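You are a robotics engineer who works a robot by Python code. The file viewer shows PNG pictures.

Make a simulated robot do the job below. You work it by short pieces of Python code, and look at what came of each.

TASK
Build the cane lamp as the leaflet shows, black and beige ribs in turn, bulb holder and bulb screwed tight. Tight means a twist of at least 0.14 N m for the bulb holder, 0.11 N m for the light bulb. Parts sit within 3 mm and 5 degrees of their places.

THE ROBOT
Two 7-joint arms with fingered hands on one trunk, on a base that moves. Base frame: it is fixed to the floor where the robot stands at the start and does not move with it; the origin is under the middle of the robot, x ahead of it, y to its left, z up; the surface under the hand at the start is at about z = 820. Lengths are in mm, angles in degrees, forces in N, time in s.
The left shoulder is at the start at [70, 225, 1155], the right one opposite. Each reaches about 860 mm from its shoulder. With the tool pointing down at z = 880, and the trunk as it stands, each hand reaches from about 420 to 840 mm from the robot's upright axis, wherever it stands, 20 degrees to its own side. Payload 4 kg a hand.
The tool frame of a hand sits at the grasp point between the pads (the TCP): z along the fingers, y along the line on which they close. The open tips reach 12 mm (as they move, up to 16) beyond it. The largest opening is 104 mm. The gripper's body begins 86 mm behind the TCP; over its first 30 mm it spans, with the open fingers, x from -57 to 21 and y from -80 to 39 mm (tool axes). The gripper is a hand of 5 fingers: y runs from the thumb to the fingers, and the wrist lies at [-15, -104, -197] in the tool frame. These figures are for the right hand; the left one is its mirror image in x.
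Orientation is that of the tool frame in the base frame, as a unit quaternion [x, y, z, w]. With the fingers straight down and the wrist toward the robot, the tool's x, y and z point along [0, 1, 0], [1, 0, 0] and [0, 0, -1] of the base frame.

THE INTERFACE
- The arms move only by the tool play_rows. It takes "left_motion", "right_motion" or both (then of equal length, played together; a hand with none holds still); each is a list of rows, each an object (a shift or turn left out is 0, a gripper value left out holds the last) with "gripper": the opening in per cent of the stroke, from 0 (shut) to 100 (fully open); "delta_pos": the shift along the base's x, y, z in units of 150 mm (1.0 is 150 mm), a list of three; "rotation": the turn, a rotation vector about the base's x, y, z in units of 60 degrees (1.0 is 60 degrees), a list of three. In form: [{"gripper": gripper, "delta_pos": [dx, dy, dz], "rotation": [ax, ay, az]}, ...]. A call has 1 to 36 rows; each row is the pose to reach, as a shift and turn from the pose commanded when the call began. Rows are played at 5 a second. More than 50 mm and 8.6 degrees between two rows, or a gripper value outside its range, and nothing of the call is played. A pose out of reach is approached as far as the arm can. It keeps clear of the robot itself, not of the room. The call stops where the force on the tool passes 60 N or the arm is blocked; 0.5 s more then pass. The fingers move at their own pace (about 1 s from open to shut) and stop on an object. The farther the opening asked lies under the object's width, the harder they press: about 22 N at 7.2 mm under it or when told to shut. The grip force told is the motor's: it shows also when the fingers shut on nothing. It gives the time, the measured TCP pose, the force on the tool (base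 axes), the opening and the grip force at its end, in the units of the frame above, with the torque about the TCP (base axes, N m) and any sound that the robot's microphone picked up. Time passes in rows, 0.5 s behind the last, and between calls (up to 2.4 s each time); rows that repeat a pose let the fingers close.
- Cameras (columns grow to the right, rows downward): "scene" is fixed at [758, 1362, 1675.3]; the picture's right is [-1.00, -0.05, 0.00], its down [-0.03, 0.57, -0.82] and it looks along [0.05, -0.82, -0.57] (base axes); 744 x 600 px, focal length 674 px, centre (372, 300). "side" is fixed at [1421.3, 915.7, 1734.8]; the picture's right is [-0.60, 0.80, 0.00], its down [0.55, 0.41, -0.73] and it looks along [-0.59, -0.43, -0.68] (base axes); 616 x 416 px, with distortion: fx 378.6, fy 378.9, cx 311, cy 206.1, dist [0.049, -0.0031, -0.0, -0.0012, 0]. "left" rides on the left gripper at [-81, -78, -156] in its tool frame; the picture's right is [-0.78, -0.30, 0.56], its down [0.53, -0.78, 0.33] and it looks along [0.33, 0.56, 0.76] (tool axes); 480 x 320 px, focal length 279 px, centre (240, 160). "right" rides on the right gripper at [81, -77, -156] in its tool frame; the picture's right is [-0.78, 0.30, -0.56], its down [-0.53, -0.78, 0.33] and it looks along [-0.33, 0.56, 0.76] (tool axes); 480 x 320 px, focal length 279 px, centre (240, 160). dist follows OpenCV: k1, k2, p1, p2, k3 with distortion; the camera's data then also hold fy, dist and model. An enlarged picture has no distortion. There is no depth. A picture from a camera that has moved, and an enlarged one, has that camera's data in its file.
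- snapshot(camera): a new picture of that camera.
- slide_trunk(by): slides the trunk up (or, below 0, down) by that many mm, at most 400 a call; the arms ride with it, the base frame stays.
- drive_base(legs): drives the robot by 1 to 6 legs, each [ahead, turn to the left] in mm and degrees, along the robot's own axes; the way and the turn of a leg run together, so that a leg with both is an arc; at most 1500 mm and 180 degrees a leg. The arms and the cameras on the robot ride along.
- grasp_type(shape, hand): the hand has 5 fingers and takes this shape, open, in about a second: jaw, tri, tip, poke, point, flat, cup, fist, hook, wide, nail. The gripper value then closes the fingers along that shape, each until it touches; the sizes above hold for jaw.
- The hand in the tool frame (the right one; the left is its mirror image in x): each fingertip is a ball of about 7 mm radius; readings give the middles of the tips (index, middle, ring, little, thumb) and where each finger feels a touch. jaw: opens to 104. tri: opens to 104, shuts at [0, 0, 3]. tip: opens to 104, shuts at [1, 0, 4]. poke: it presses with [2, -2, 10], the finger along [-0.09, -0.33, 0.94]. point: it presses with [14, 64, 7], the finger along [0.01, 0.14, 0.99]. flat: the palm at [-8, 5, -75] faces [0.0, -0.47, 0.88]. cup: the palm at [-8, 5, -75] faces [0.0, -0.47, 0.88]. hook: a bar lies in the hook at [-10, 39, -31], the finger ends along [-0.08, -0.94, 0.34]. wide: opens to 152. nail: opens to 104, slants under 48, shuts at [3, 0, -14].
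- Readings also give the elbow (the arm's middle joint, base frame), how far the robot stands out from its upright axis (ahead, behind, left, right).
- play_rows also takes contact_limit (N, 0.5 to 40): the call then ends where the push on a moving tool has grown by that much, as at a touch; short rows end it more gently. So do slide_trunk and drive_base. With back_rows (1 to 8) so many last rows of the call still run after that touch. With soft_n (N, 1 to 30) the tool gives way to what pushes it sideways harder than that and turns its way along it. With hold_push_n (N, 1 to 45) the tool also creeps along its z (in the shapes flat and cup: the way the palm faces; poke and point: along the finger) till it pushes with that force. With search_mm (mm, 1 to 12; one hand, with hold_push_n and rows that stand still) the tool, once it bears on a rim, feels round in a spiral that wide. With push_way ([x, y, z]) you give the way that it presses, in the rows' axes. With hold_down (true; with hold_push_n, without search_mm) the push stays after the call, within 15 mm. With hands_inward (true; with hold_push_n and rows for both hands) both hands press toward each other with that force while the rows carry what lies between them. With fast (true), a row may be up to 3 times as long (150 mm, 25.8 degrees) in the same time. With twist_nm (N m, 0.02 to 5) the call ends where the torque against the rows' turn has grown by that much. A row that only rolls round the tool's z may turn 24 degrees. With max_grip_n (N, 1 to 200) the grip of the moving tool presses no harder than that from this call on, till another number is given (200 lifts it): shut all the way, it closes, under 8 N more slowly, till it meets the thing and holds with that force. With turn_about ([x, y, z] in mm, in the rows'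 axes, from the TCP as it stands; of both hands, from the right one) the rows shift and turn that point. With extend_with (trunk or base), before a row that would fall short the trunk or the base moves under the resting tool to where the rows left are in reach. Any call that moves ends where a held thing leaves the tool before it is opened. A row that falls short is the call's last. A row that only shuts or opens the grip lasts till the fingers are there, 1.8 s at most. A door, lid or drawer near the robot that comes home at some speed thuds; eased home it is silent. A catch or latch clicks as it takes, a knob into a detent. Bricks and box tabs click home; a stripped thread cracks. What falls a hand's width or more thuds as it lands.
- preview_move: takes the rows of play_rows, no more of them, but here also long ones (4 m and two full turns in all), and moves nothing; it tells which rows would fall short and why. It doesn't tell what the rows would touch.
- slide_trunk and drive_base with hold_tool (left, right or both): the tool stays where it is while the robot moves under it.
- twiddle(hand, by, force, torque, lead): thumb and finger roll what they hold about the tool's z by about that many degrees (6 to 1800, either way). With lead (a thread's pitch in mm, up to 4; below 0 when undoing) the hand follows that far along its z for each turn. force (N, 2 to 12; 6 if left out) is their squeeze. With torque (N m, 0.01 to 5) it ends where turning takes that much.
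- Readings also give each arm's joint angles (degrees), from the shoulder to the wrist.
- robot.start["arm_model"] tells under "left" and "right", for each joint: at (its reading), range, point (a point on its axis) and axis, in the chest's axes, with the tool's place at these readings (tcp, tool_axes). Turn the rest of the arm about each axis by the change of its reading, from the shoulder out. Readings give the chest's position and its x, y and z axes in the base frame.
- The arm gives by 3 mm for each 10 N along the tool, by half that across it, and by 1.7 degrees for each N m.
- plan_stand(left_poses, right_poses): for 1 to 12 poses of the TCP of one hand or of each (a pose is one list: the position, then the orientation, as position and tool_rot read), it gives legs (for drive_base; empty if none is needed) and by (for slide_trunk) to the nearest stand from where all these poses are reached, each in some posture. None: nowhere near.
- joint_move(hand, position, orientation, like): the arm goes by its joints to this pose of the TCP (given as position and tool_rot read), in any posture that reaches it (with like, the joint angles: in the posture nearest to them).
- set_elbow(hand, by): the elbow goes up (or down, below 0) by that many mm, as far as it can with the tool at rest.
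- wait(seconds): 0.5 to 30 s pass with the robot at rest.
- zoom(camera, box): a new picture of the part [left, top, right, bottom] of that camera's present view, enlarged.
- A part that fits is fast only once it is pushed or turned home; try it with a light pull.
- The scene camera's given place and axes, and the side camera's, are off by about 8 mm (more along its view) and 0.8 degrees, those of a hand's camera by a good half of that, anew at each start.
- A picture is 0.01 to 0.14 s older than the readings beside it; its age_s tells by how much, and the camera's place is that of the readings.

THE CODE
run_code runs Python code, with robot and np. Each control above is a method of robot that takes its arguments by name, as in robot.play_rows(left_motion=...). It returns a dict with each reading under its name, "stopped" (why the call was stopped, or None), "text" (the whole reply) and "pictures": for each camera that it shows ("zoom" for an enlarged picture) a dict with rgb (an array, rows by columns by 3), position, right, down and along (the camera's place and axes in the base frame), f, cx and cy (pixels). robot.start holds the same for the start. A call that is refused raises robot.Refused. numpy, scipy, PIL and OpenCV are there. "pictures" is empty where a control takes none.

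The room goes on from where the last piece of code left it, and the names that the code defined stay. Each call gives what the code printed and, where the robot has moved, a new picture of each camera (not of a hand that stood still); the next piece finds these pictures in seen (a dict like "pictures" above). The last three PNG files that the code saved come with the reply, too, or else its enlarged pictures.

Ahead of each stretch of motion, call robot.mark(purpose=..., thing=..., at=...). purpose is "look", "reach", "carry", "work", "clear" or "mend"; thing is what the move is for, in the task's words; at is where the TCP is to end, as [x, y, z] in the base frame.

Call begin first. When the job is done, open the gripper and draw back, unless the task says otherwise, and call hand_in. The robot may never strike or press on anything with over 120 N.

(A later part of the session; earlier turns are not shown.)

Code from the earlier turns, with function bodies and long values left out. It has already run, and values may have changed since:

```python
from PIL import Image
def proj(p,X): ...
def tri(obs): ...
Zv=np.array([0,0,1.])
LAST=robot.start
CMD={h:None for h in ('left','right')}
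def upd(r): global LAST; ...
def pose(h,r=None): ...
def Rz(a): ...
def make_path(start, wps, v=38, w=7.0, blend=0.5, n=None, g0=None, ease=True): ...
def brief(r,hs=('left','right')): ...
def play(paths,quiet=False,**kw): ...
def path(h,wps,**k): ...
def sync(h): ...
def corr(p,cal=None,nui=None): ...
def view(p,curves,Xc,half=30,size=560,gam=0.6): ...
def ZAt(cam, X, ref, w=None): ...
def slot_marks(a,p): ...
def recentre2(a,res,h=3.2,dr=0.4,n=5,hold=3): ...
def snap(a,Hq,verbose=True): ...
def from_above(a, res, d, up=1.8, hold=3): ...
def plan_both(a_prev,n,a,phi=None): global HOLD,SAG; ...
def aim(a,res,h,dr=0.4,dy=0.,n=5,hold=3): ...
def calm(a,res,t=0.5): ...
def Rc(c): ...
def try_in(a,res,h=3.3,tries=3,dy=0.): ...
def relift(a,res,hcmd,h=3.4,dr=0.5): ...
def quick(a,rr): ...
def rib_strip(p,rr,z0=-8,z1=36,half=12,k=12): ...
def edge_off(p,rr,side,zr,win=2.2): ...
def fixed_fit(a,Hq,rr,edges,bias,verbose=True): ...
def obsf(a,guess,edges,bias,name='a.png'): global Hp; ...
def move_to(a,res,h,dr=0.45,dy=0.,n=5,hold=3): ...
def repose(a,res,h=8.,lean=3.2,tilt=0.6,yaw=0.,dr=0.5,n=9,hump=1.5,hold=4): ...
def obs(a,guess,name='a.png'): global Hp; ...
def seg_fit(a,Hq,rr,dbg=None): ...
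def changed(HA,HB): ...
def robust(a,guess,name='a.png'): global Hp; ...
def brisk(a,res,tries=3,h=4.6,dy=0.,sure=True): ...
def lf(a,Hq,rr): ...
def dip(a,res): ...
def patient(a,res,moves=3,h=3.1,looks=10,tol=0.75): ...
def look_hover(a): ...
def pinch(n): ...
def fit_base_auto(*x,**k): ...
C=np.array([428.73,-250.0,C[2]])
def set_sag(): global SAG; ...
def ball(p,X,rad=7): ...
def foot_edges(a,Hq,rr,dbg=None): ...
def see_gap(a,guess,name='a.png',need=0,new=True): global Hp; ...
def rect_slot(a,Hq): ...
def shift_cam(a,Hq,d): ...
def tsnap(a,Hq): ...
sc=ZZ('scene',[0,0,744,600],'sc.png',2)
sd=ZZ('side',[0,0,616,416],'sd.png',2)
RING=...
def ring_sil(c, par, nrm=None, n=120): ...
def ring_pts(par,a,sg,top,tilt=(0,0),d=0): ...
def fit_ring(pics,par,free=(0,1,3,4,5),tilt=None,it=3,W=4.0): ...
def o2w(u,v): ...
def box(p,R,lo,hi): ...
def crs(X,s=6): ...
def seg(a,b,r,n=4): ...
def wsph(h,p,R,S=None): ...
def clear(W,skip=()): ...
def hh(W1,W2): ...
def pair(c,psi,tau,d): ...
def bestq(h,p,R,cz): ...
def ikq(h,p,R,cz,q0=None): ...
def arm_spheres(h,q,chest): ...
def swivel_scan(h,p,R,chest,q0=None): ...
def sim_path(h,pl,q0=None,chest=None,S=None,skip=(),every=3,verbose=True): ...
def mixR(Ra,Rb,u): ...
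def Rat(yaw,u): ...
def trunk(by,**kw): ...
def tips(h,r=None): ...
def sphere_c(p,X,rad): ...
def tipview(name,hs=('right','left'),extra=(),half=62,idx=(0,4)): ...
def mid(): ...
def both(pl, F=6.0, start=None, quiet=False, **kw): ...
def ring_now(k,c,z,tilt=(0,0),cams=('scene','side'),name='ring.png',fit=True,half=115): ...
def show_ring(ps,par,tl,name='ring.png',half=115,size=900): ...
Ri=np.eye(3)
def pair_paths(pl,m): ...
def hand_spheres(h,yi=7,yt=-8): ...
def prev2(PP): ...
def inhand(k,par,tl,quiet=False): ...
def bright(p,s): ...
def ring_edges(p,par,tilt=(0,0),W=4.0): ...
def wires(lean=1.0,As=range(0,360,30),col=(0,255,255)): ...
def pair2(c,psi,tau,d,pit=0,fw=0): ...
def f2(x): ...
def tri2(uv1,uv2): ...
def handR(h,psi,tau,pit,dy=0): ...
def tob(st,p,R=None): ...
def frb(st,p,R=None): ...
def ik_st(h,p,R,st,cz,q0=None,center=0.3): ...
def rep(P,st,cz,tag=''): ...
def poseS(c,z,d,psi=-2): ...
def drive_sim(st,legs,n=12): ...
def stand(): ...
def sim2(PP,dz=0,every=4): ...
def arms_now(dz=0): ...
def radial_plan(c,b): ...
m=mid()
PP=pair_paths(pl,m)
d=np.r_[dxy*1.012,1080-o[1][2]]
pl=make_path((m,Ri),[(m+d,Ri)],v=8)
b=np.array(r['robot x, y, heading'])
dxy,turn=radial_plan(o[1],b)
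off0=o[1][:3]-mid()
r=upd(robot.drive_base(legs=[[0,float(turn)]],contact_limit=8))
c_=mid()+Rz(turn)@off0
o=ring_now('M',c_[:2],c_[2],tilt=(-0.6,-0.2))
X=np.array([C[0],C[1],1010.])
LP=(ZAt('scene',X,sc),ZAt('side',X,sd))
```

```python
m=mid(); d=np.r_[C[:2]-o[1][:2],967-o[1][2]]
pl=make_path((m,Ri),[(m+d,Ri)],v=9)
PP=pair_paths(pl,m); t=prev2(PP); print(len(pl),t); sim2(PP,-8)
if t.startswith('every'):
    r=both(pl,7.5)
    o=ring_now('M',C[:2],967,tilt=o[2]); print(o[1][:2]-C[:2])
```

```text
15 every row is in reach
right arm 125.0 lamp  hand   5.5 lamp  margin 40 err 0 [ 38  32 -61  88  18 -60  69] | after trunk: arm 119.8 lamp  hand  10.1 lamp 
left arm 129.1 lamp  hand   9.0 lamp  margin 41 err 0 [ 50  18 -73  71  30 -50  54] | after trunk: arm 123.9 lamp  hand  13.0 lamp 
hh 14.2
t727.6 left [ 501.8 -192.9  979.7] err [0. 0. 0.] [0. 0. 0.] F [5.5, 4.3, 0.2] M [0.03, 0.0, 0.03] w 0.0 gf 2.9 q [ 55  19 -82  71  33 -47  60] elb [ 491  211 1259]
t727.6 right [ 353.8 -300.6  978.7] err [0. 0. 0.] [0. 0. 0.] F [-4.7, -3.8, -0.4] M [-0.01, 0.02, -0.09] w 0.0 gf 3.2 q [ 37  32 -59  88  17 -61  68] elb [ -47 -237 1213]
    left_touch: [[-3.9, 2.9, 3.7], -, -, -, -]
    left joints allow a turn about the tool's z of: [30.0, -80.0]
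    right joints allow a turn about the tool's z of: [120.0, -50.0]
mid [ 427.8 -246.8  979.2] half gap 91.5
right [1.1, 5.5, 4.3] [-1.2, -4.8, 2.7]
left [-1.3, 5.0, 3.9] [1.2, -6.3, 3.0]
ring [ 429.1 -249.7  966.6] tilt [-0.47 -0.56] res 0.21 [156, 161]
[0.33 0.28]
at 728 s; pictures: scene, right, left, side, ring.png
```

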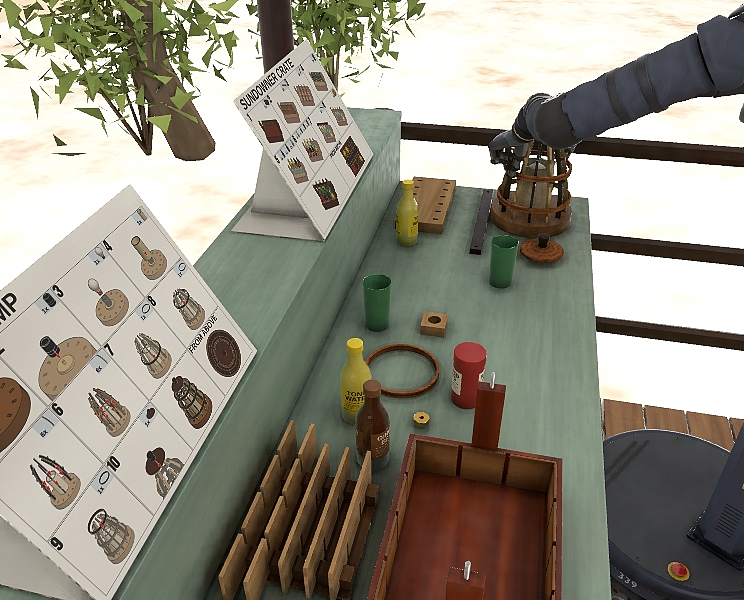

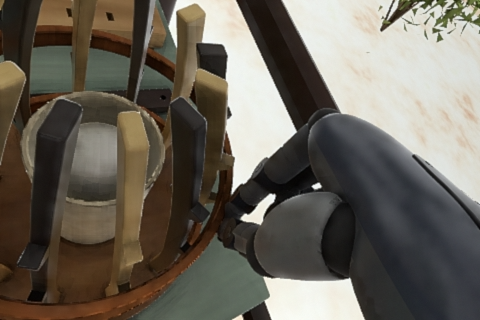

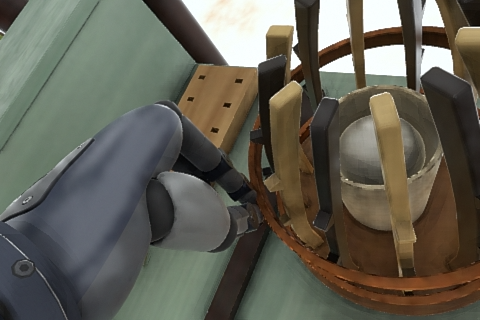

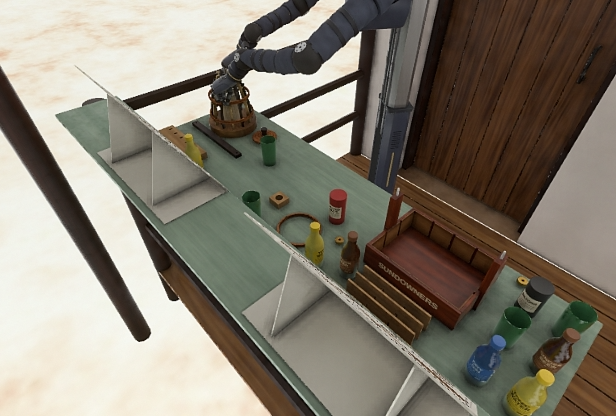

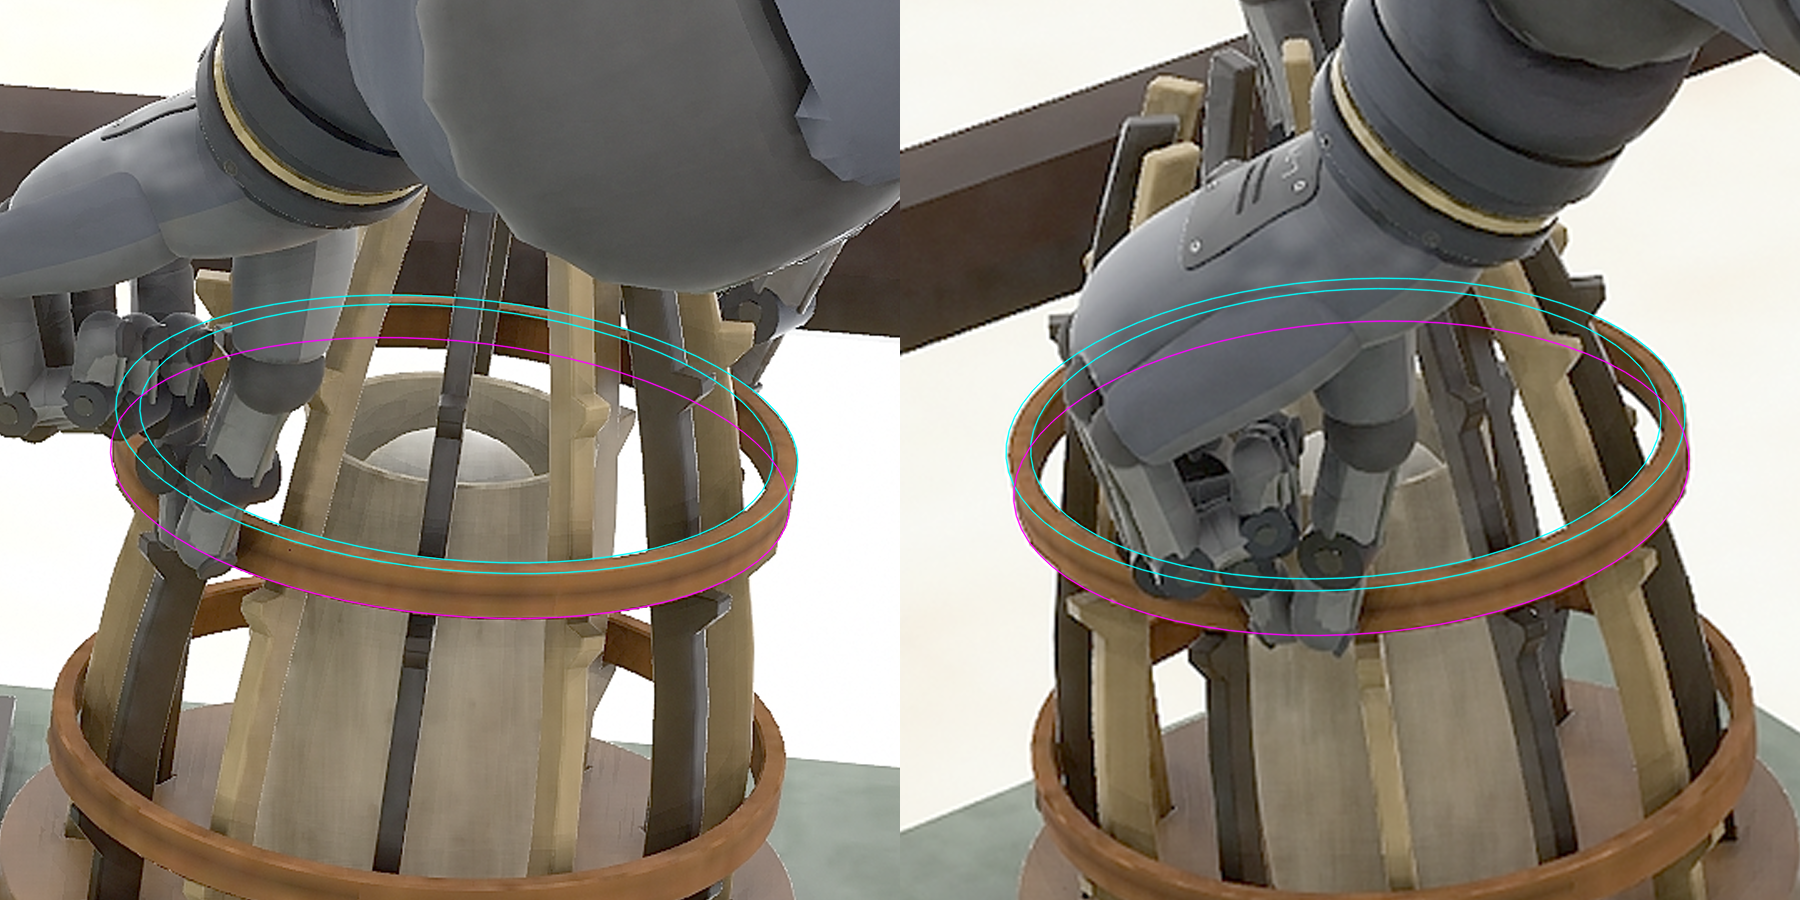

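```python
m=mid(); d=np.array([-0.3,-0.2,-8.6])
r=both([(m+d*u_,Ri) for u_ in(0.3,0.6,0.85,1,1,1)],6.0)
o=ring_now('M',C[:2],958.5,tilt=(-0.2,-0.2)); print(o[1][:2]-C[:2])
```

```text
t729.2 left [ 500.2 -193.6  969.4] err [0. 0. 0.] [0. 0. 0.] F [5.1, 3.8, 0.9] M [-0.01, -0.02, 0.02] w 0.0 gf 2.8 q [ 55  18 -82  69  32 -46  60] elb [ 488  212 1255]
t729.2 right [ 354.7 -301.4  969.5] err [0. 0. 0.] [0. 0. 0.] F [-5.4, -3.8, 0.6] M [-0.04, 0.0, -0.03] w 0.0 gf 3.0 q [ 36  32 -59  86  16 -60  68] elb [ -46 -232 1209]
    left_mean force: [5.27, 3.96, 0.79]
    left_touch: [[-4.1, 2.3, 3.7], -, -, -, -]
    right_mean force: [-4.67, -3.8, 1.36]
    left joints allow a turn about the tool's z of: [20.0, -80.0]
    right joints allow a turn about the tool's z of: [120.0, -40.0]
mid [ 427.4 -247.5  969.4] half gap 90.5
right [1.1, 5.5, 4.3] [-1.2, -4.8, 2.7]
left [-1.3, 5.0, 3.9] [1.2, -6.3, 3.0]
ring [ 429.  -249.9  959. ] tilt [-0.08 -0.08] res 0.22 [156, 164]
[0.31 0.12]
at 729 s; pictures: scene, right, left, side, ring.png
```

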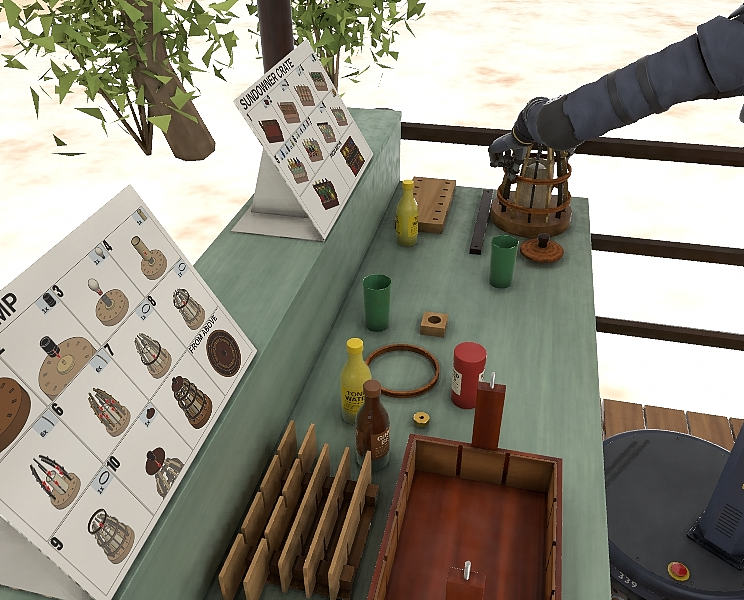

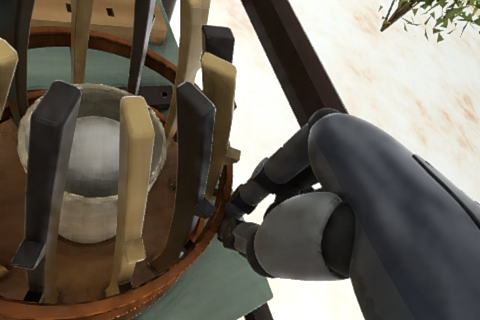

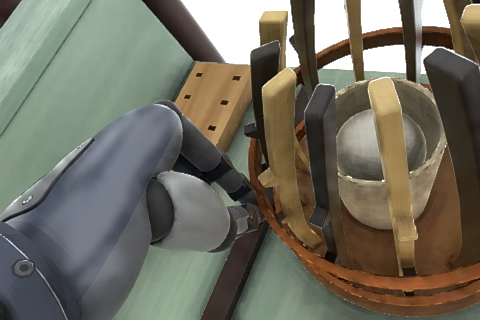

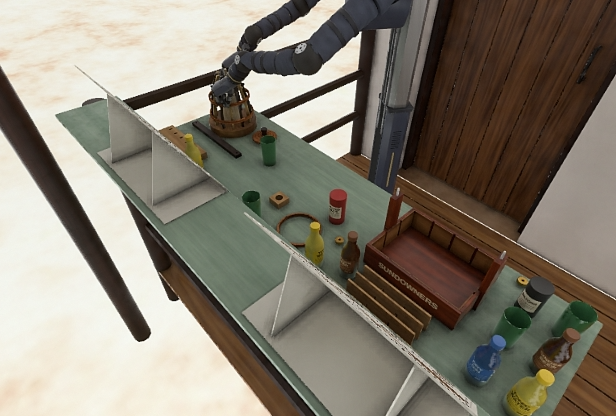

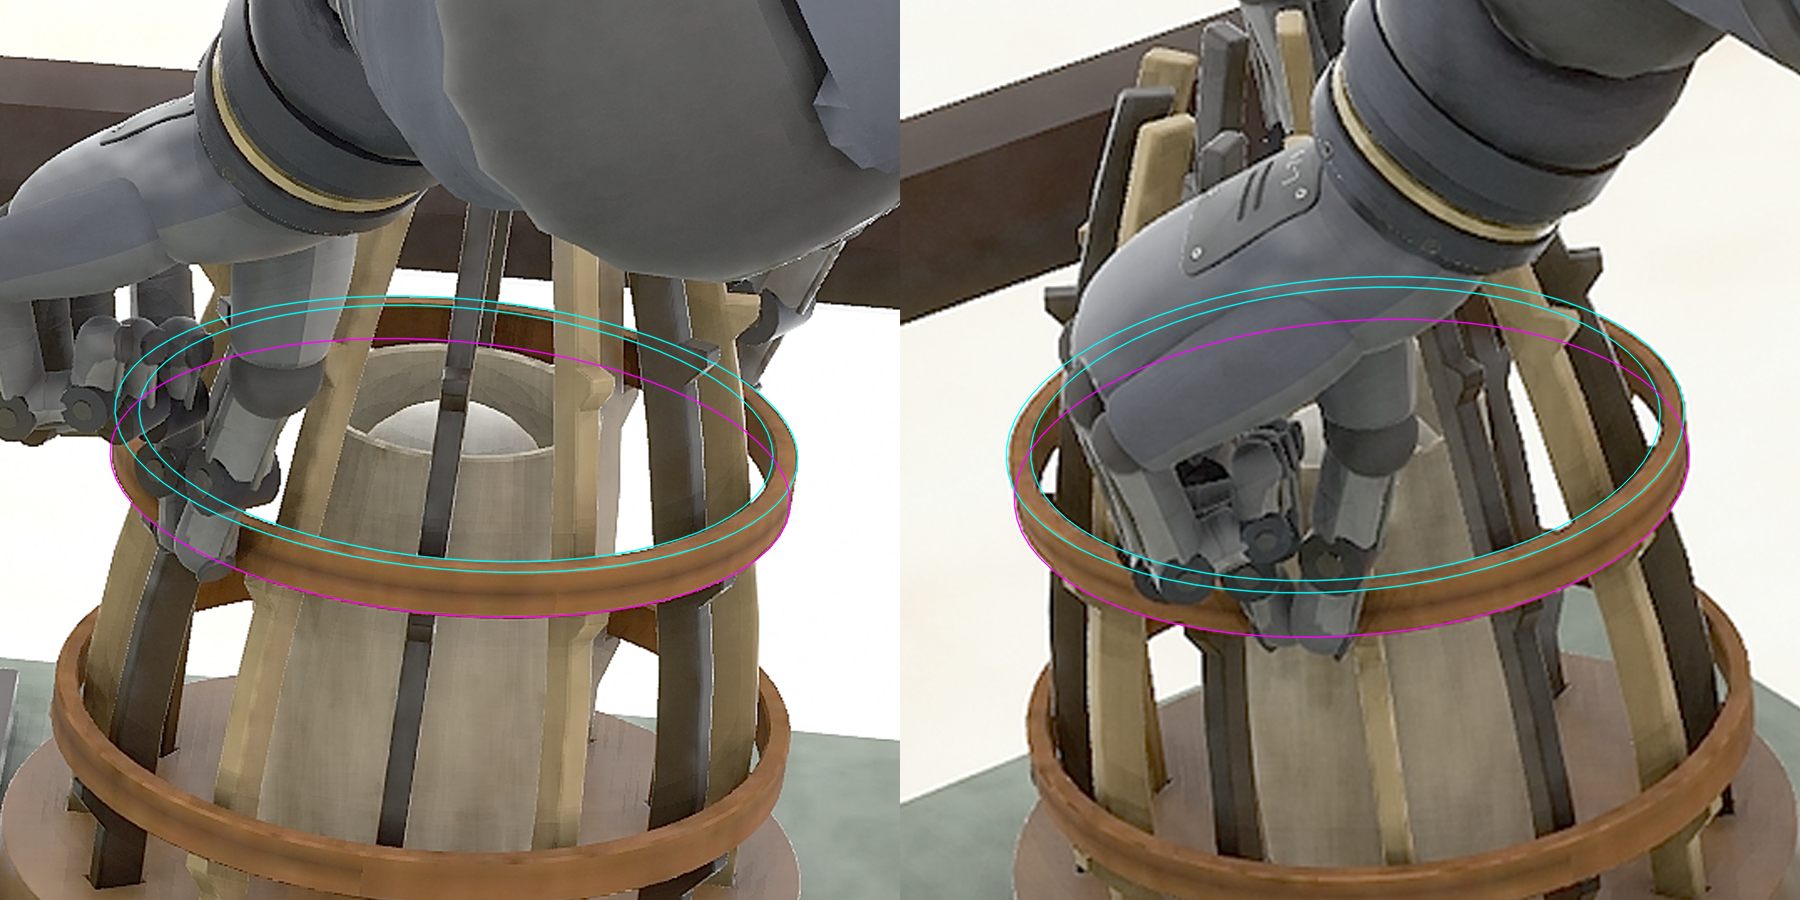

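```python
import itertools
best=[]
cS=np.array([*RING['S']['c'],832.])
for psi in range(-8,7,2):
    cand={}
    for h,sg,dys,pits in(('right',1,range(-26,1,4),(0,6)),('left',-1,range(-10,21,5),(0,6,12))):
        L=[]
        for tau,pit,dy in itertools.product((6,9,12),pits,dys):
            R=handR(h,psi,tau,pit,dy); cl=clear(wsph(h,cS+Rz(psi)@[-2,-sg*82.5,0],R))
            if cl[0]>6: L.append((cl,(tau,pit,dy),wsph(h,cS+Rz(psi)@[-2,-sg*78,0],R)[15:23]))
        cand[h]=L
    for a in cand['right']:
        for b in cand['left']:
            g=hh(a[2],b[2]); best.append((min(a[0][0],b[0][0],g+10),psi,a[1],b[1],a[0],b[0],g))
best.sort(reverse=True)
for x in best[:14]: print(str(x).replace('np.float64',''))
u=(pose('left')[0]-pose('right')[0]); u[2]=0; u/=np.linalg.norm(u)
PP={}
for h,s in(('right',-1),('left',1)):
    p0,R_=CMD[h]
    PP[h]=[(p0+u*s*a+Zv*b,R_,None) for a,b in((3,0),(7,0),(12,2),(15,9),(16,24),(16,48),(15,75),(14,100),(13,117),(13,122))]
t=prev2(PP); print(t)
if t.startswith('every'):
    robot.mark(purpose='clear',thing='middle ring',at=[float(x) for x in PP['right'][-1][0]])
    r=play(PP)
    o=ring_now('M',C[:2],959,tilt=(0,0)); print(o[1][:2]-C[:2])
```

```text
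((11.3), -2, (12, 6, -26), (12, 0, 5), ((11.3), 'cup2'), ((11.9), 'yb2_0'), (7.8))
((11.3), -2, (12, 6, -26), (9, 0, 5), ((11.3), 'cup2'), ((11.8), 'yb2_0'), (3.2))
((11.0), -2, (9, 6, -26), (12, 0, 5), ((11.0), 'cup2'), ((11.9), 'yb2_0'), (7.1))
((11.0), -2, (9, 6, -26), (9, 0, 5), ((11.0), 'cup2'), ((11.8), 'yb2_0'), (4.0))
((11.0), -2, (9, 6, -26), (6, 0, 5), ((11.0), 'cup2'), ((11.8), 'yb2_0'), (3.1))
((11.0), -4, (6, 6, -26), (12, 0, 10), ((14.8), 'cup2'), ((11.0), 'yb2_0'), (2.4))
((10.9), -2, (6, 6, -26), (12, 0, 10), ((10.9), 'cup2'), ((12.7), 'can'), (2.4))
((10.9), -2, (6, 6, -26), (12, 0, 5), ((10.9), 'cup2'), ((11.9), 'yb2_0'), (8.5))
((10.9), -2, (6, 6, -26), (9, 0, 10), ((10.9), 'cup2'), ((11.0), 'can'), (1.4))
((10.9), -2, (6, 6, -26), (9, 0, 5), ((10.9), 'cup2'), ((11.8), 'yb2_0'), (7.0))
((10.9), -2, (6, 6, -26), (6, 0, 5), ((10.9), 'cup2'), ((11.8), 'yb2_0'), (7.4))
((10.7), -4, (6, 6, -26), (9, 0, 10), ((14.8), 'cup2'), ((10.7), 'yb2_0'), (1.4))
((10.6), -2, (12, 6, -26), (6, 0, 5), ((11.3), 'cup2'), ((11.8), 'yb2_0'), (0.6))
((10.6), -4, (6, 6, -26), (6, 0, 10), ((14.8), 'cup2'), ((10.6), 'yb2_0'), (2.7))
every row is in reach
t731.8 right [ 346.6 -307.4 1093.7] err [2.35 1.74 2.2 ] [ 0.2  -0.3   0.25] F [0.5, -0.4, -1.2] M [-0.02, 0.01, 0.0] w 0.0 gf 3.1 q [ 44  38 -55 102  27 -75  65] elb [ -59 -268 1250]
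t731.8 left [ 508.1 -187.  1092.9] err [-2.55 -1.14  1.5 ] [-0.03 -0.02 -0.47] F [-0.1, 0.2, 0.5] M [0.03, -0.01, 0.0] w 0.0 gf 3.2 q [ 64  25 -78  85  41 -59  58] elb [ 526  232 1306]
    left joints allow a turn about the tool's z of: [100.0, -110.0]
    right joints allow a turn about the tool's z of: [130.0, -200.0]
ring [ 428.5 -249.8  958.9] tilt [-0.09  0.01] res 0.19 [221, 189]
[-0.2   0.23]
at 732 s; pictures: scene, right, left, side, ring.png
```

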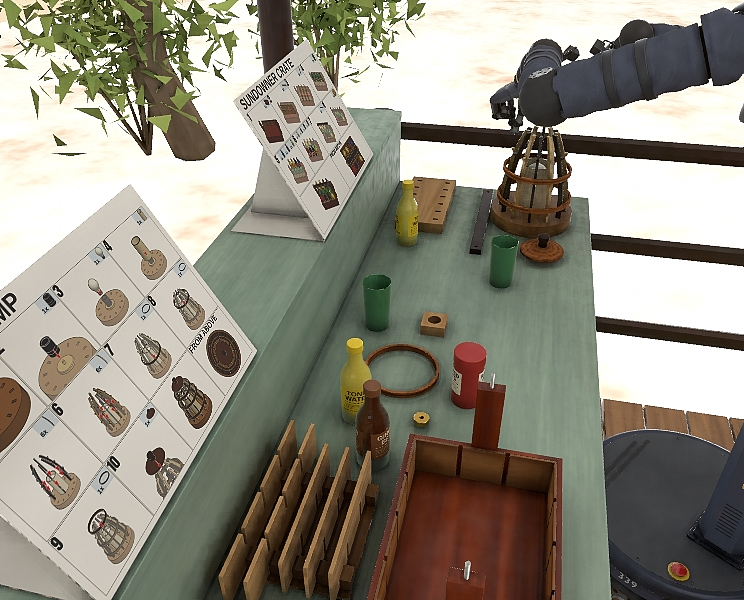

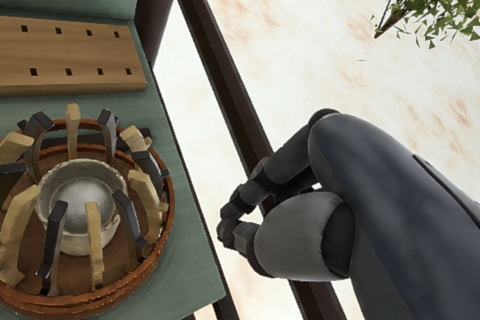

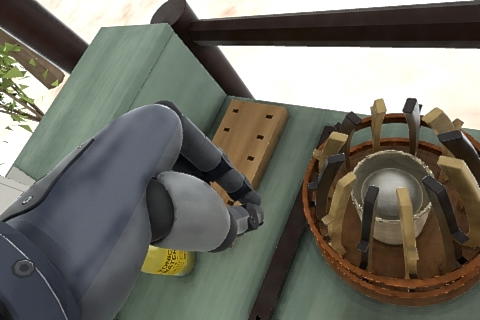

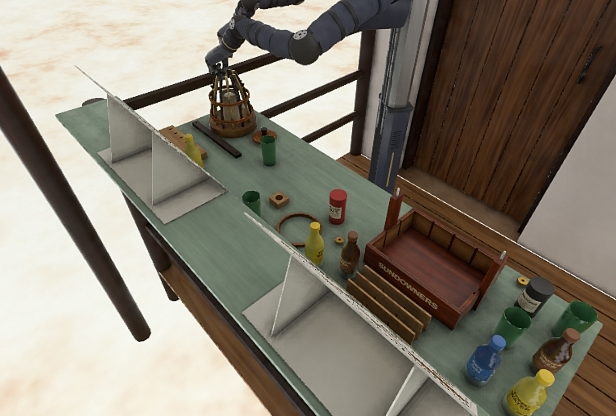

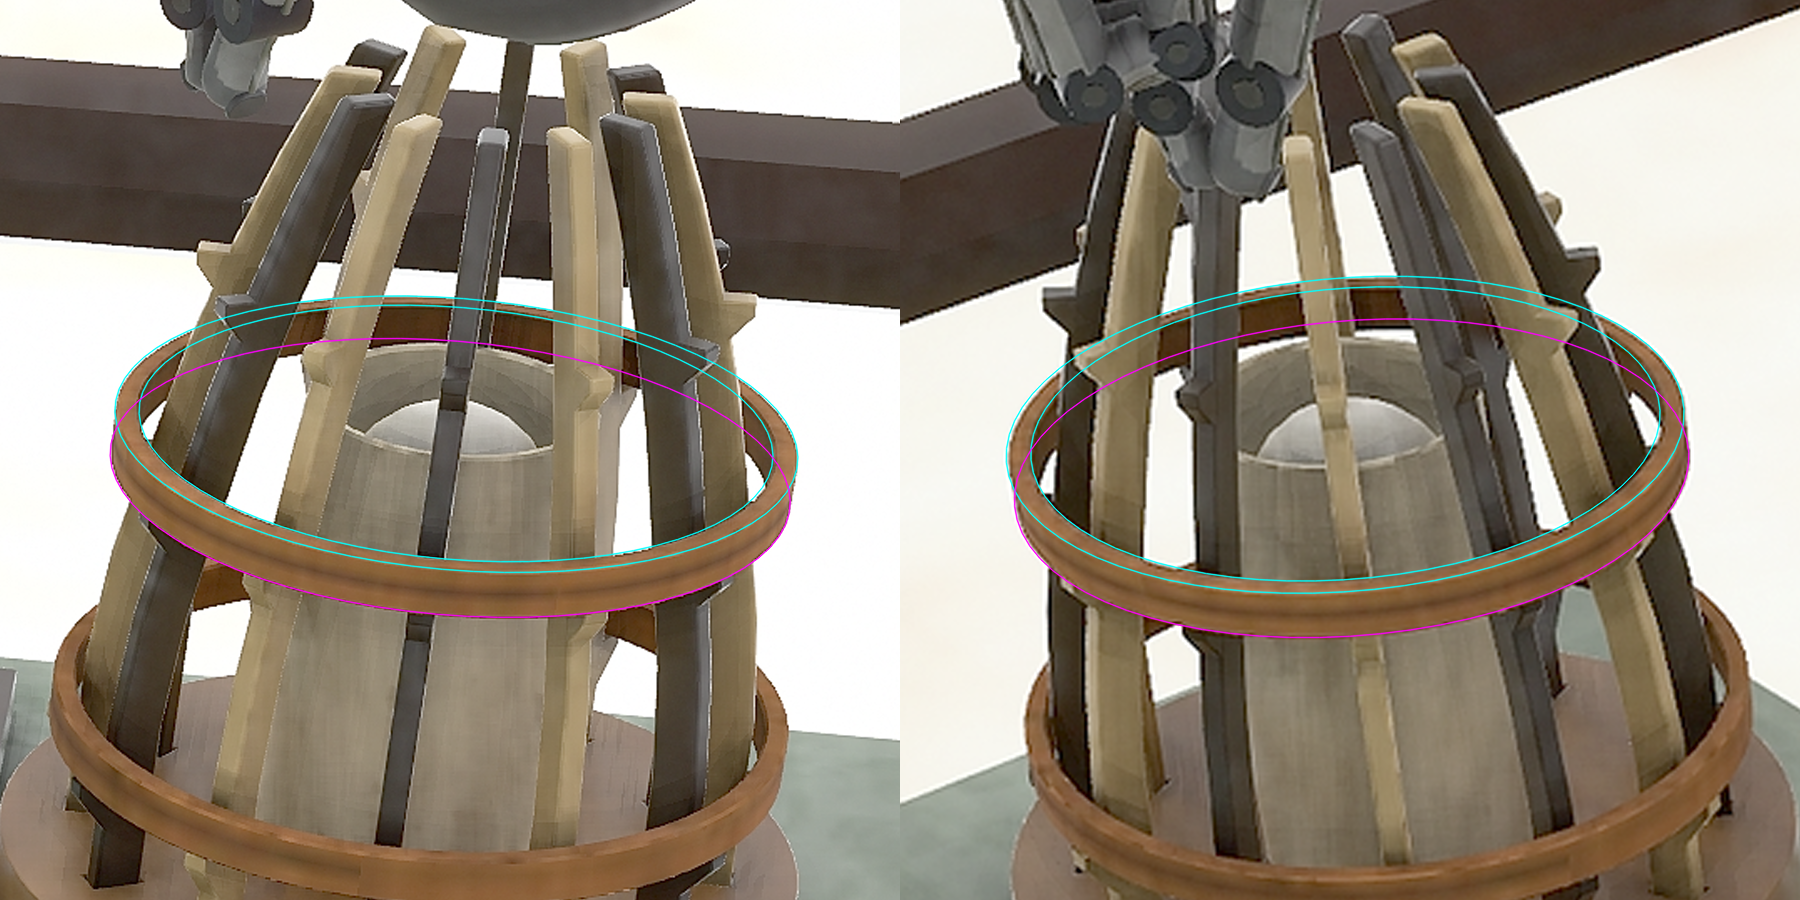

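```python
robot.mark(purpose='reach',thing='small ring',at=[757.,302.,832.])
r=upd(robot.drive_base(legs=[[0,52.5]])); sync('left'); sync('right'); brief(r); print(r['robot x, y, heading'])
def hand_overlay(h,name,S=None,half=75):
    p_,R_=pose(h); X=p_+R_@[(-20 if h=='right' else 20),-5,-55]; W=wsph(h,p_,R_,S); ims=[]; ps=[]
    for cam,ref,w_ in(('scene',sc,130),('side',sd,104)):
        p=ZAt(cam,X,ref,w_); ps.append(p)
        ims.append(view(p,[(sphere_c(p,w[:3],w[3]),(0,255,255)) for w in W[[0,4,5,9,10,14]+list(range(23,38))]],X,half=half,size=900))
    Image.fromarray(np.hstack(ims)).save(name); return ps,X
HL=hand_overlay('left','hl.png')
```

```text
t734.7 left [ 643.4  346.9 1094.1] err [0. 0. 0.] [0. 0. 0.] F [-0.3, 0.1, 0.1] M [0.01, 0.01, 0.04] w 0.0 gf 3.3 q [ 64  25 -78  85  41 -60  58] elb [ 321  612 1306]
t734.7 right [ 638.2  145.8 1094.4] err [0. 0. 0.] [0. 0. 0.] F [-0.4, 0.0, 0.0] M [0.01, -0.02, 0.0] w 0.0 gf 2.8 q [ 44  38 -55 102  27 -75  65] elb [ 362 -150 1249]
[32.2, 218.6, 9.0]
at 735 s; pictures: scene, right, left, side, hl.png
```

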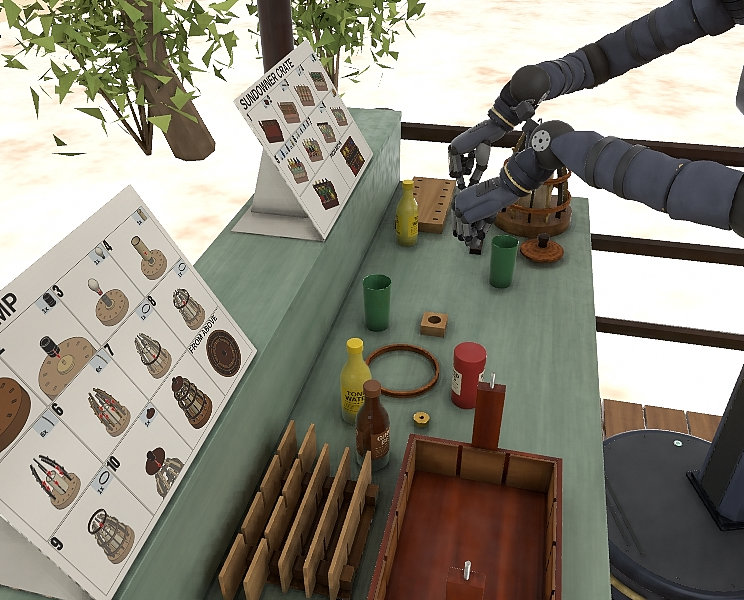

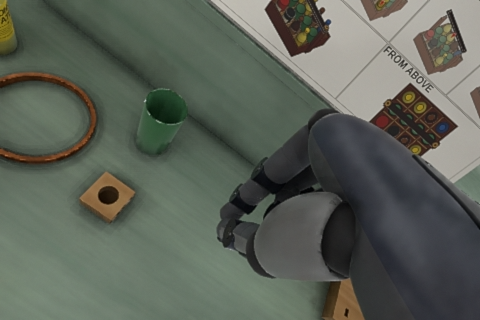

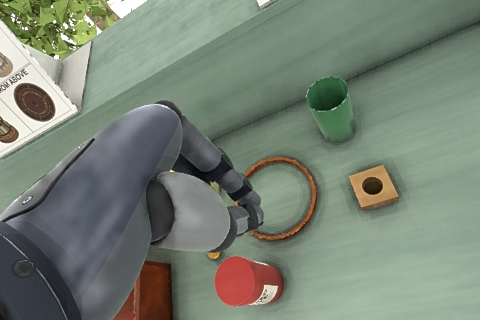

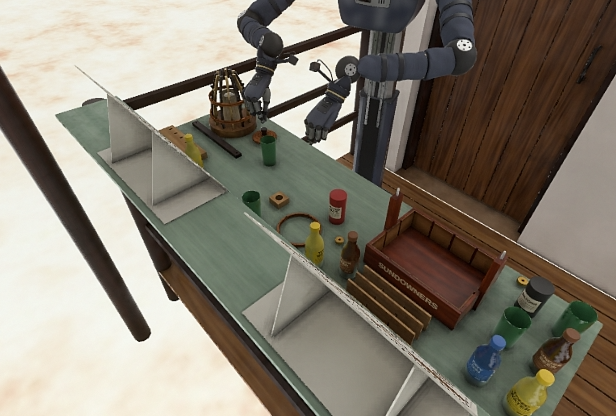

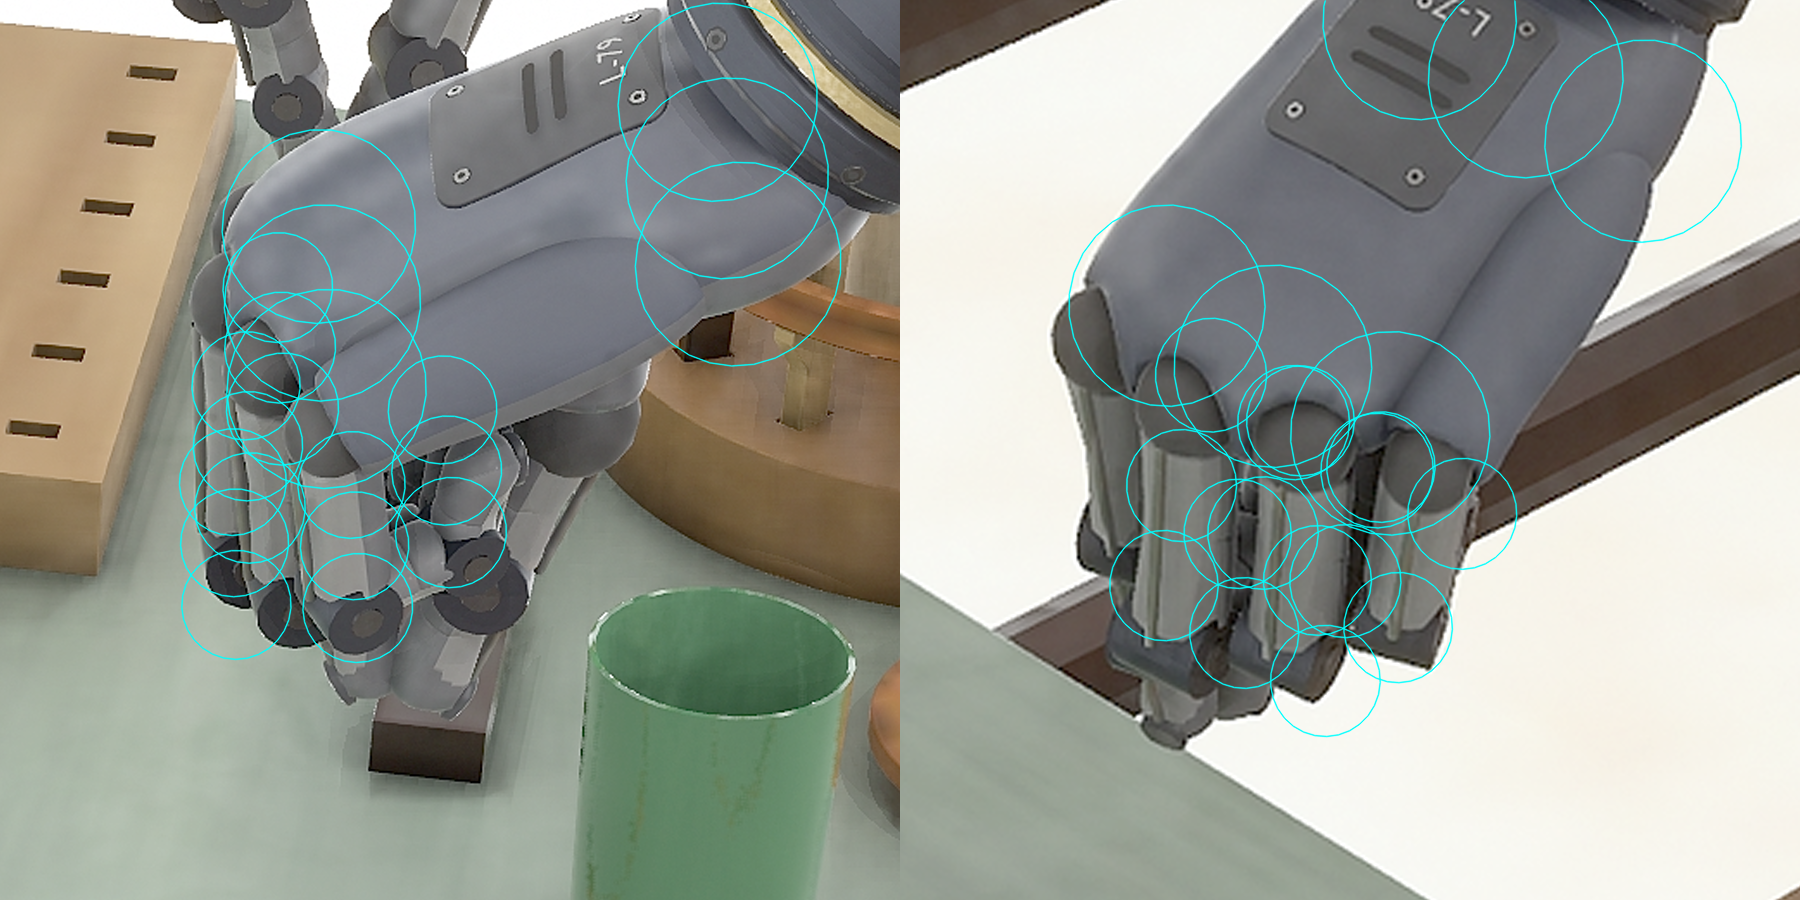

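```python
def unview(p,Xc,half,size,px):
    c=corr(p); u=proj(c,Xc); s_=c['f']/((Xc-c['position'])@c['along']); k=size/(2*half*s_)
    return (c,*((np.array(px,float)-size/2)/k+u))
p_,R_=pose('left')
for nm,a,b in(('lk',(327,432),(527,468)),('rk',(262,368),(403,445)),('mk',(232,302),(281,402)),('ik',(250,222),(195,335)),('lp',(360,612),(508,640)),('rp',(292,608),(392,668)),('mp',(238,570),(270,663)),('heel',(703,293),(750,183))):
    X,res=tri([unview(HL[0][0],HL[1],75,900,a),unview(HL[0][1],HL[1],75,900,b)]); print(nm,(R_.T@(X-p_)).round(1),np.round(res,1).tolist())
```

```text
lk [ 48.9  17.8 -79.3] [[0.2, -0.4], [0.0, 0.2]]
rk [ 31.4  27.8 -79.1] [[0.3, -0.7], [0.0, 0.4]]
mk [  9.9  32.1 -77.4] [[0.8, -2.0], [0.1, 1.3]]
ik [-10.7  29.  -78.6] [[-0.0, 0.1], [-0.0, -0.1]]
lp [ 46.1   9.9 -39.6] [[-1.2, 2.9], [-0.2, -1.9]]
rp [ 31.   19.8 -29.4] [[-0.2, 0.4], [-0.0, -0.3]]
mp [ 12.2  28.  -23.4] [[0.4, -1.0], [0.1, 0.7]]
heel [  47.   -39.3 -106.1] [[-0.4, 1.1], [-0.1, -0.7]]
at 735 s; pictures: none, as the robot has not moved
```

```python
def hand_spheres(h,yi=5,yt=-6):
    S=[(-15,-66,-135,38),(-15,-85,-165,36),(-15,-104,-197,42),(86,-85,-167,21)]+seg((70,-82,-160),(20,-70,-140),7)
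    S+=seg((-44,-35,-104),(-47,10,-82),12,5)+seg((-30,-48,-110),(-30,20,-84),15,5)+seg((-10,-48,-112),(-10,22,-84),15,5)+seg((4,-45,-108),(8,20,-84),14,5)
    for kn,pip,dip in(((-10,32,-77),(-12,28,-24),(-10,0,-28)),((-31,28,-79),(-31,20,-30),(-28,-6,-36)),((-49,18,-79),(-46,10,-40),(-42,-10,-46))):
        S+=seg(kn,pip,9.5,5)+seg(pip,dip,9,3)[1:]
    pip=(6,30,-38); dip=(3,15,-12); mcp=(3,-42,-48); ip=(2,-22,-17)
    S+=seg((10.7,29,-78.6),pip,9.5)+seg(pip,dip,9)+seg((5,-45,-90),mcp,14)+seg(mcp,ip,10)
    S=np.array(S,float)
    if h=='left': S[:,0]*=-1
    return S
best=[]
for psi in range(-12,9,2):
    cand={}
    for h,sg,dys,pits in(('right',1,(-14,-10,-6,0,6),(0,5)),('left',-1,(-10,-5,0,5,10,14),(0,5,10))):
        L=[]
        for tau,pit,dy in itertools.product((6,9,12,14),pits,dys):
            if -sg*dy>tau+1: continue
            R=handR(h,psi,tau,pit,dy); cl=clear(wsph(h,cS+Rz(psi)@[-2,-sg*82.5,0],R))
            if cl[0]>6: L.append((cl,(tau,pit,dy),wsph(h,cS+Rz(psi)@[-2,-sg*78,0],R)[:8]))
        cand[h]=L
    for a in cand['right']:
        for b in cand['left']:
            g=hh(a[2],b[2]); best.append((min(a[0][0],b[0][0],g+10),psi,a[1],b[1],a[0],b[0],g))
best.sort(reverse=True)
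for x in best[:16]: print(str(x).replace('np.float64',''))
print([str(x).replace('np.float64','') for x in best if x[2][1:]==(0,0) and x[3][1:]==(0,0)][:4])
Wv=hand_spheres('left'); p=HL[0]; W=wsph('left',*pose('left'))
Image.fromarray(np.hstack([view(q_,[(sphere_c(q_,w[:3],w[3]),(0,255,255)) for w in W],HL[1],half=85,size=800) for q_ in p])).save('hl.png')
```

```text
((8.9), -2, (14, 0, -14), (14, 0, 5), ((8.9), 'cup2'), ((9.4), 'yb2_0'), (2.3))
((7.9), -2, (14, 0, -14), (12, 0, 0), ((8.9), 'cup2'), ((7.9), 'yb2_0'), (4.2))
((7.9), -4, (14, 0, -10), (14, 0, 10), ((10.1), 'cup2'), ((7.9), 'yb2_0'), (-0.3))
((7.5), -2, (14, 0, -14), (14, 5, 14), ((8.9), 'cup2'), ((7.5), 'yb2_0'), (-2.3))
((7.3), -2, (14, 0, -14), (14, 0, 0), ((8.9), 'cup2'), ((7.3), 'yb2_0'), (10.3))
((7.3), -4, (12, 0, -6), (14, 0, 10), ((7.3), 'cup2'), ((7.9), 'yb2_0'), (-1.0))
((6.9), -2, (14, 0, -14), (6, 0, -5), ((8.9), 'cup2'), ((7.0), 'yb2_0'), (-3.1))
((6.9), -4, (14, 0, -6), (14, 0, 14), ((6.9), 'cup2'), ((10.1), 'yb2_0'), (0.7))
((6.9), -4, (14, 0, -6), (14, 0, 10), ((6.9), 'cup2'), ((7.9), 'yb2_0'), (5.3))
((6.9), -4, (14, 0, -6), (12, 0, 10), ((6.9), 'cup2'), ((8.0), 'yb2_0'), (-0.8))
((6.8), -2, (9, 0, -10), (14, 0, 0), ((6.8), 'cup2'), ((7.3), 'yb2_0'), (0.1))
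((6.7), -2, (14, 0, -14), (12, 0, -5), ((8.9), 'cup2'), ((6.7), 'yb2_0'), (12.6))
((6.7), -2, (14, 0, -14), (9, 0, -5), ((8.9), 'cup2'), ((6.7), 'yb2_0'), (4.3))
((6.7), -2, (9, 0, -10), (12, 0, -5), ((6.8), 'cup2'), ((6.7), 'yb2_0'), (2.4))
((6.7), -4, (14, 5, -14), (14, 0, 14), ((6.7), 'cup2'), ((10.1), 'yb2_0'), (-2.3))
((6.7), -4, (14, 5, -14), (14, 0, 10), ((6.7), 'cup2'), ((7.9), 'yb2_0'), (4.0))
["((-2.6999999999999993), -4, (6, 0, 0), (9, 0, 0), ((7.3), 'cup2'), ((6.1), 'yb2_0'), (-12.7))"]
at 735 s; pictures: hl.png
```

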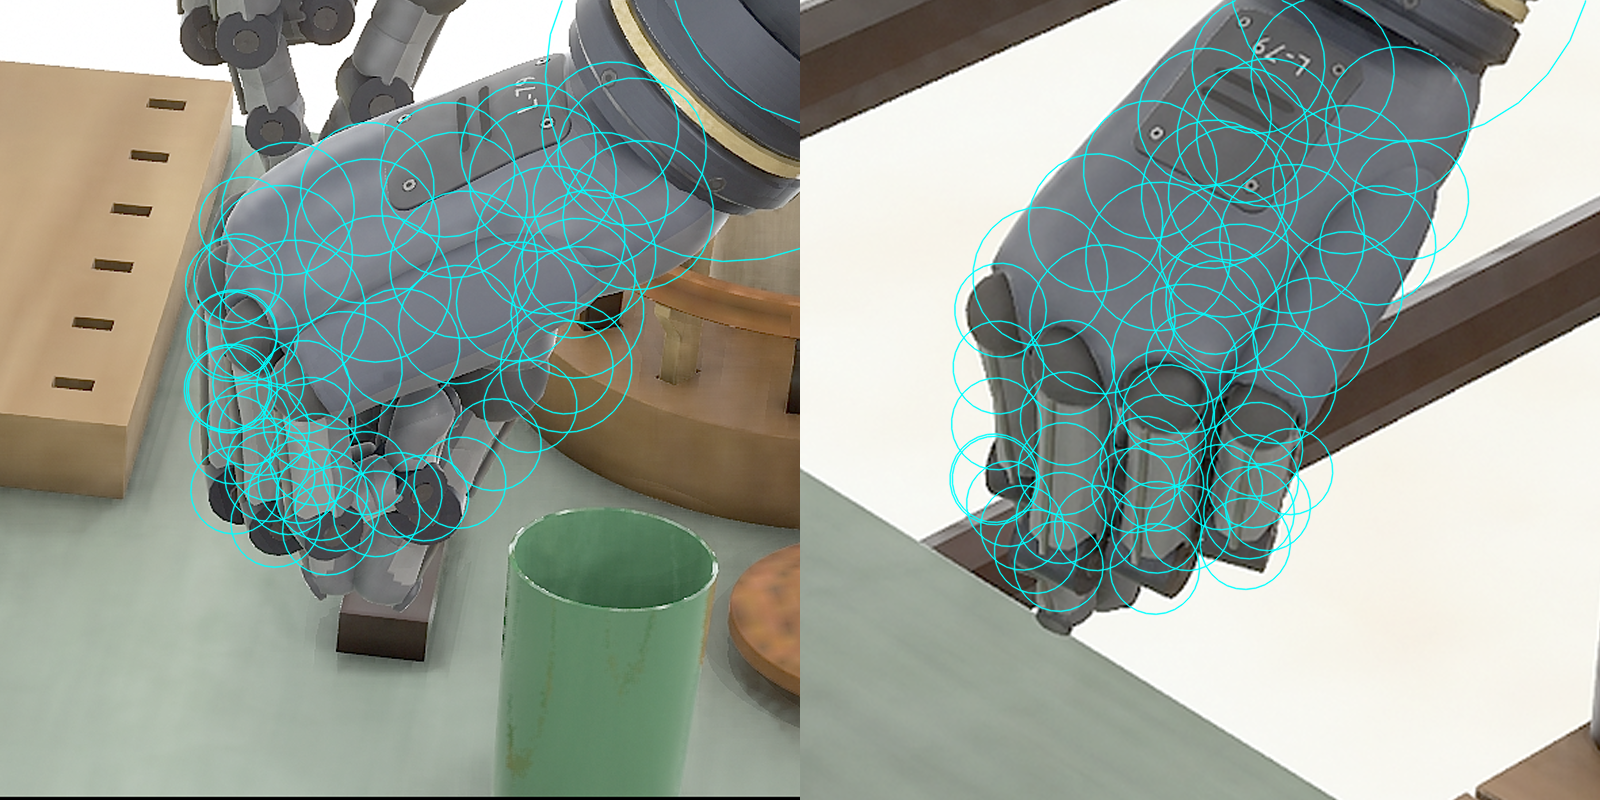

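```python
PSI_S=-2
def poseS(c,z,d,psi=PSI_S):
    return {'right':(np.array([*c,z])+Rz(psi)@[-2,-d,0],handR('right',psi,14,0,-14)),'left':(np.array([*c,z])+Rz(psi)@[-4,d,0],handR('left',psi,14,0,5))}
PL=poseS(RING['S']['c'],844+195,83.5)
PP={h:path(h,[PL[h]],n=9) for h in PL}
t=prev2(PP); print(t); sim2(PP,-207)
if t.startswith('every'):
    r=play(PP); arms_now(-100); arms_now(-207)
```

```text
every row is in reach
right arm 148.7 lamp  hand 114.2 cup2  margin 26 err 0 [ 57   3 -61  48  17 -60  78] | after trunk: arm  77.4 cup1  hand   8.7 cup2 
left arm 157.2 post  hand  74.6 yb2_4 margin 32 err 0 [ 64  13 -66  34  67 -39  13] | after trunk: arm  45.0 post  hand  11.2 yb2_0
hh 13.5
t736.9 right [ 755.4  298.4 1038.1] err [ 0.81 -0.32 -0.9 ] [0.03 0.04 0.28] F [-0.4, -0.6, 0.0] M [0.03, 0.0, 0.0] w 0.0 gf 2.3 q [ 55   1 -55  47  13 -60  75] elb [ 409   56 1262]
t736.9 left [ 756.2  465.4 1039.3] err [-2.22 -0.29  0.3 ] [ 0.27 -0.06 -0.22] F [0.2, -0.9, 0.5] M [0.01, -0.01, 0.03] w 0.0 gf 3.0 q [ 64  14 -69  34  69 -38  14] elb [ 350  556 1303]
    left joints allow a turn about the tool's z of: [0.0, -50.0]
    right joints allow a turn about the tool's z of: [30.0, -50.0]
right dz -100 arm 175.8 cup1  hand  30.9 cup2 
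left dz -100 arm  76.4 post  hand  29.0 yb2_4
right dz -207 arm  75.6 cup1  hand   7.5 cup2 
left dz -207 arm  43.5 post  hand  13.4 yb2_0
at 737 s; pictures: scene, right, left, side
```

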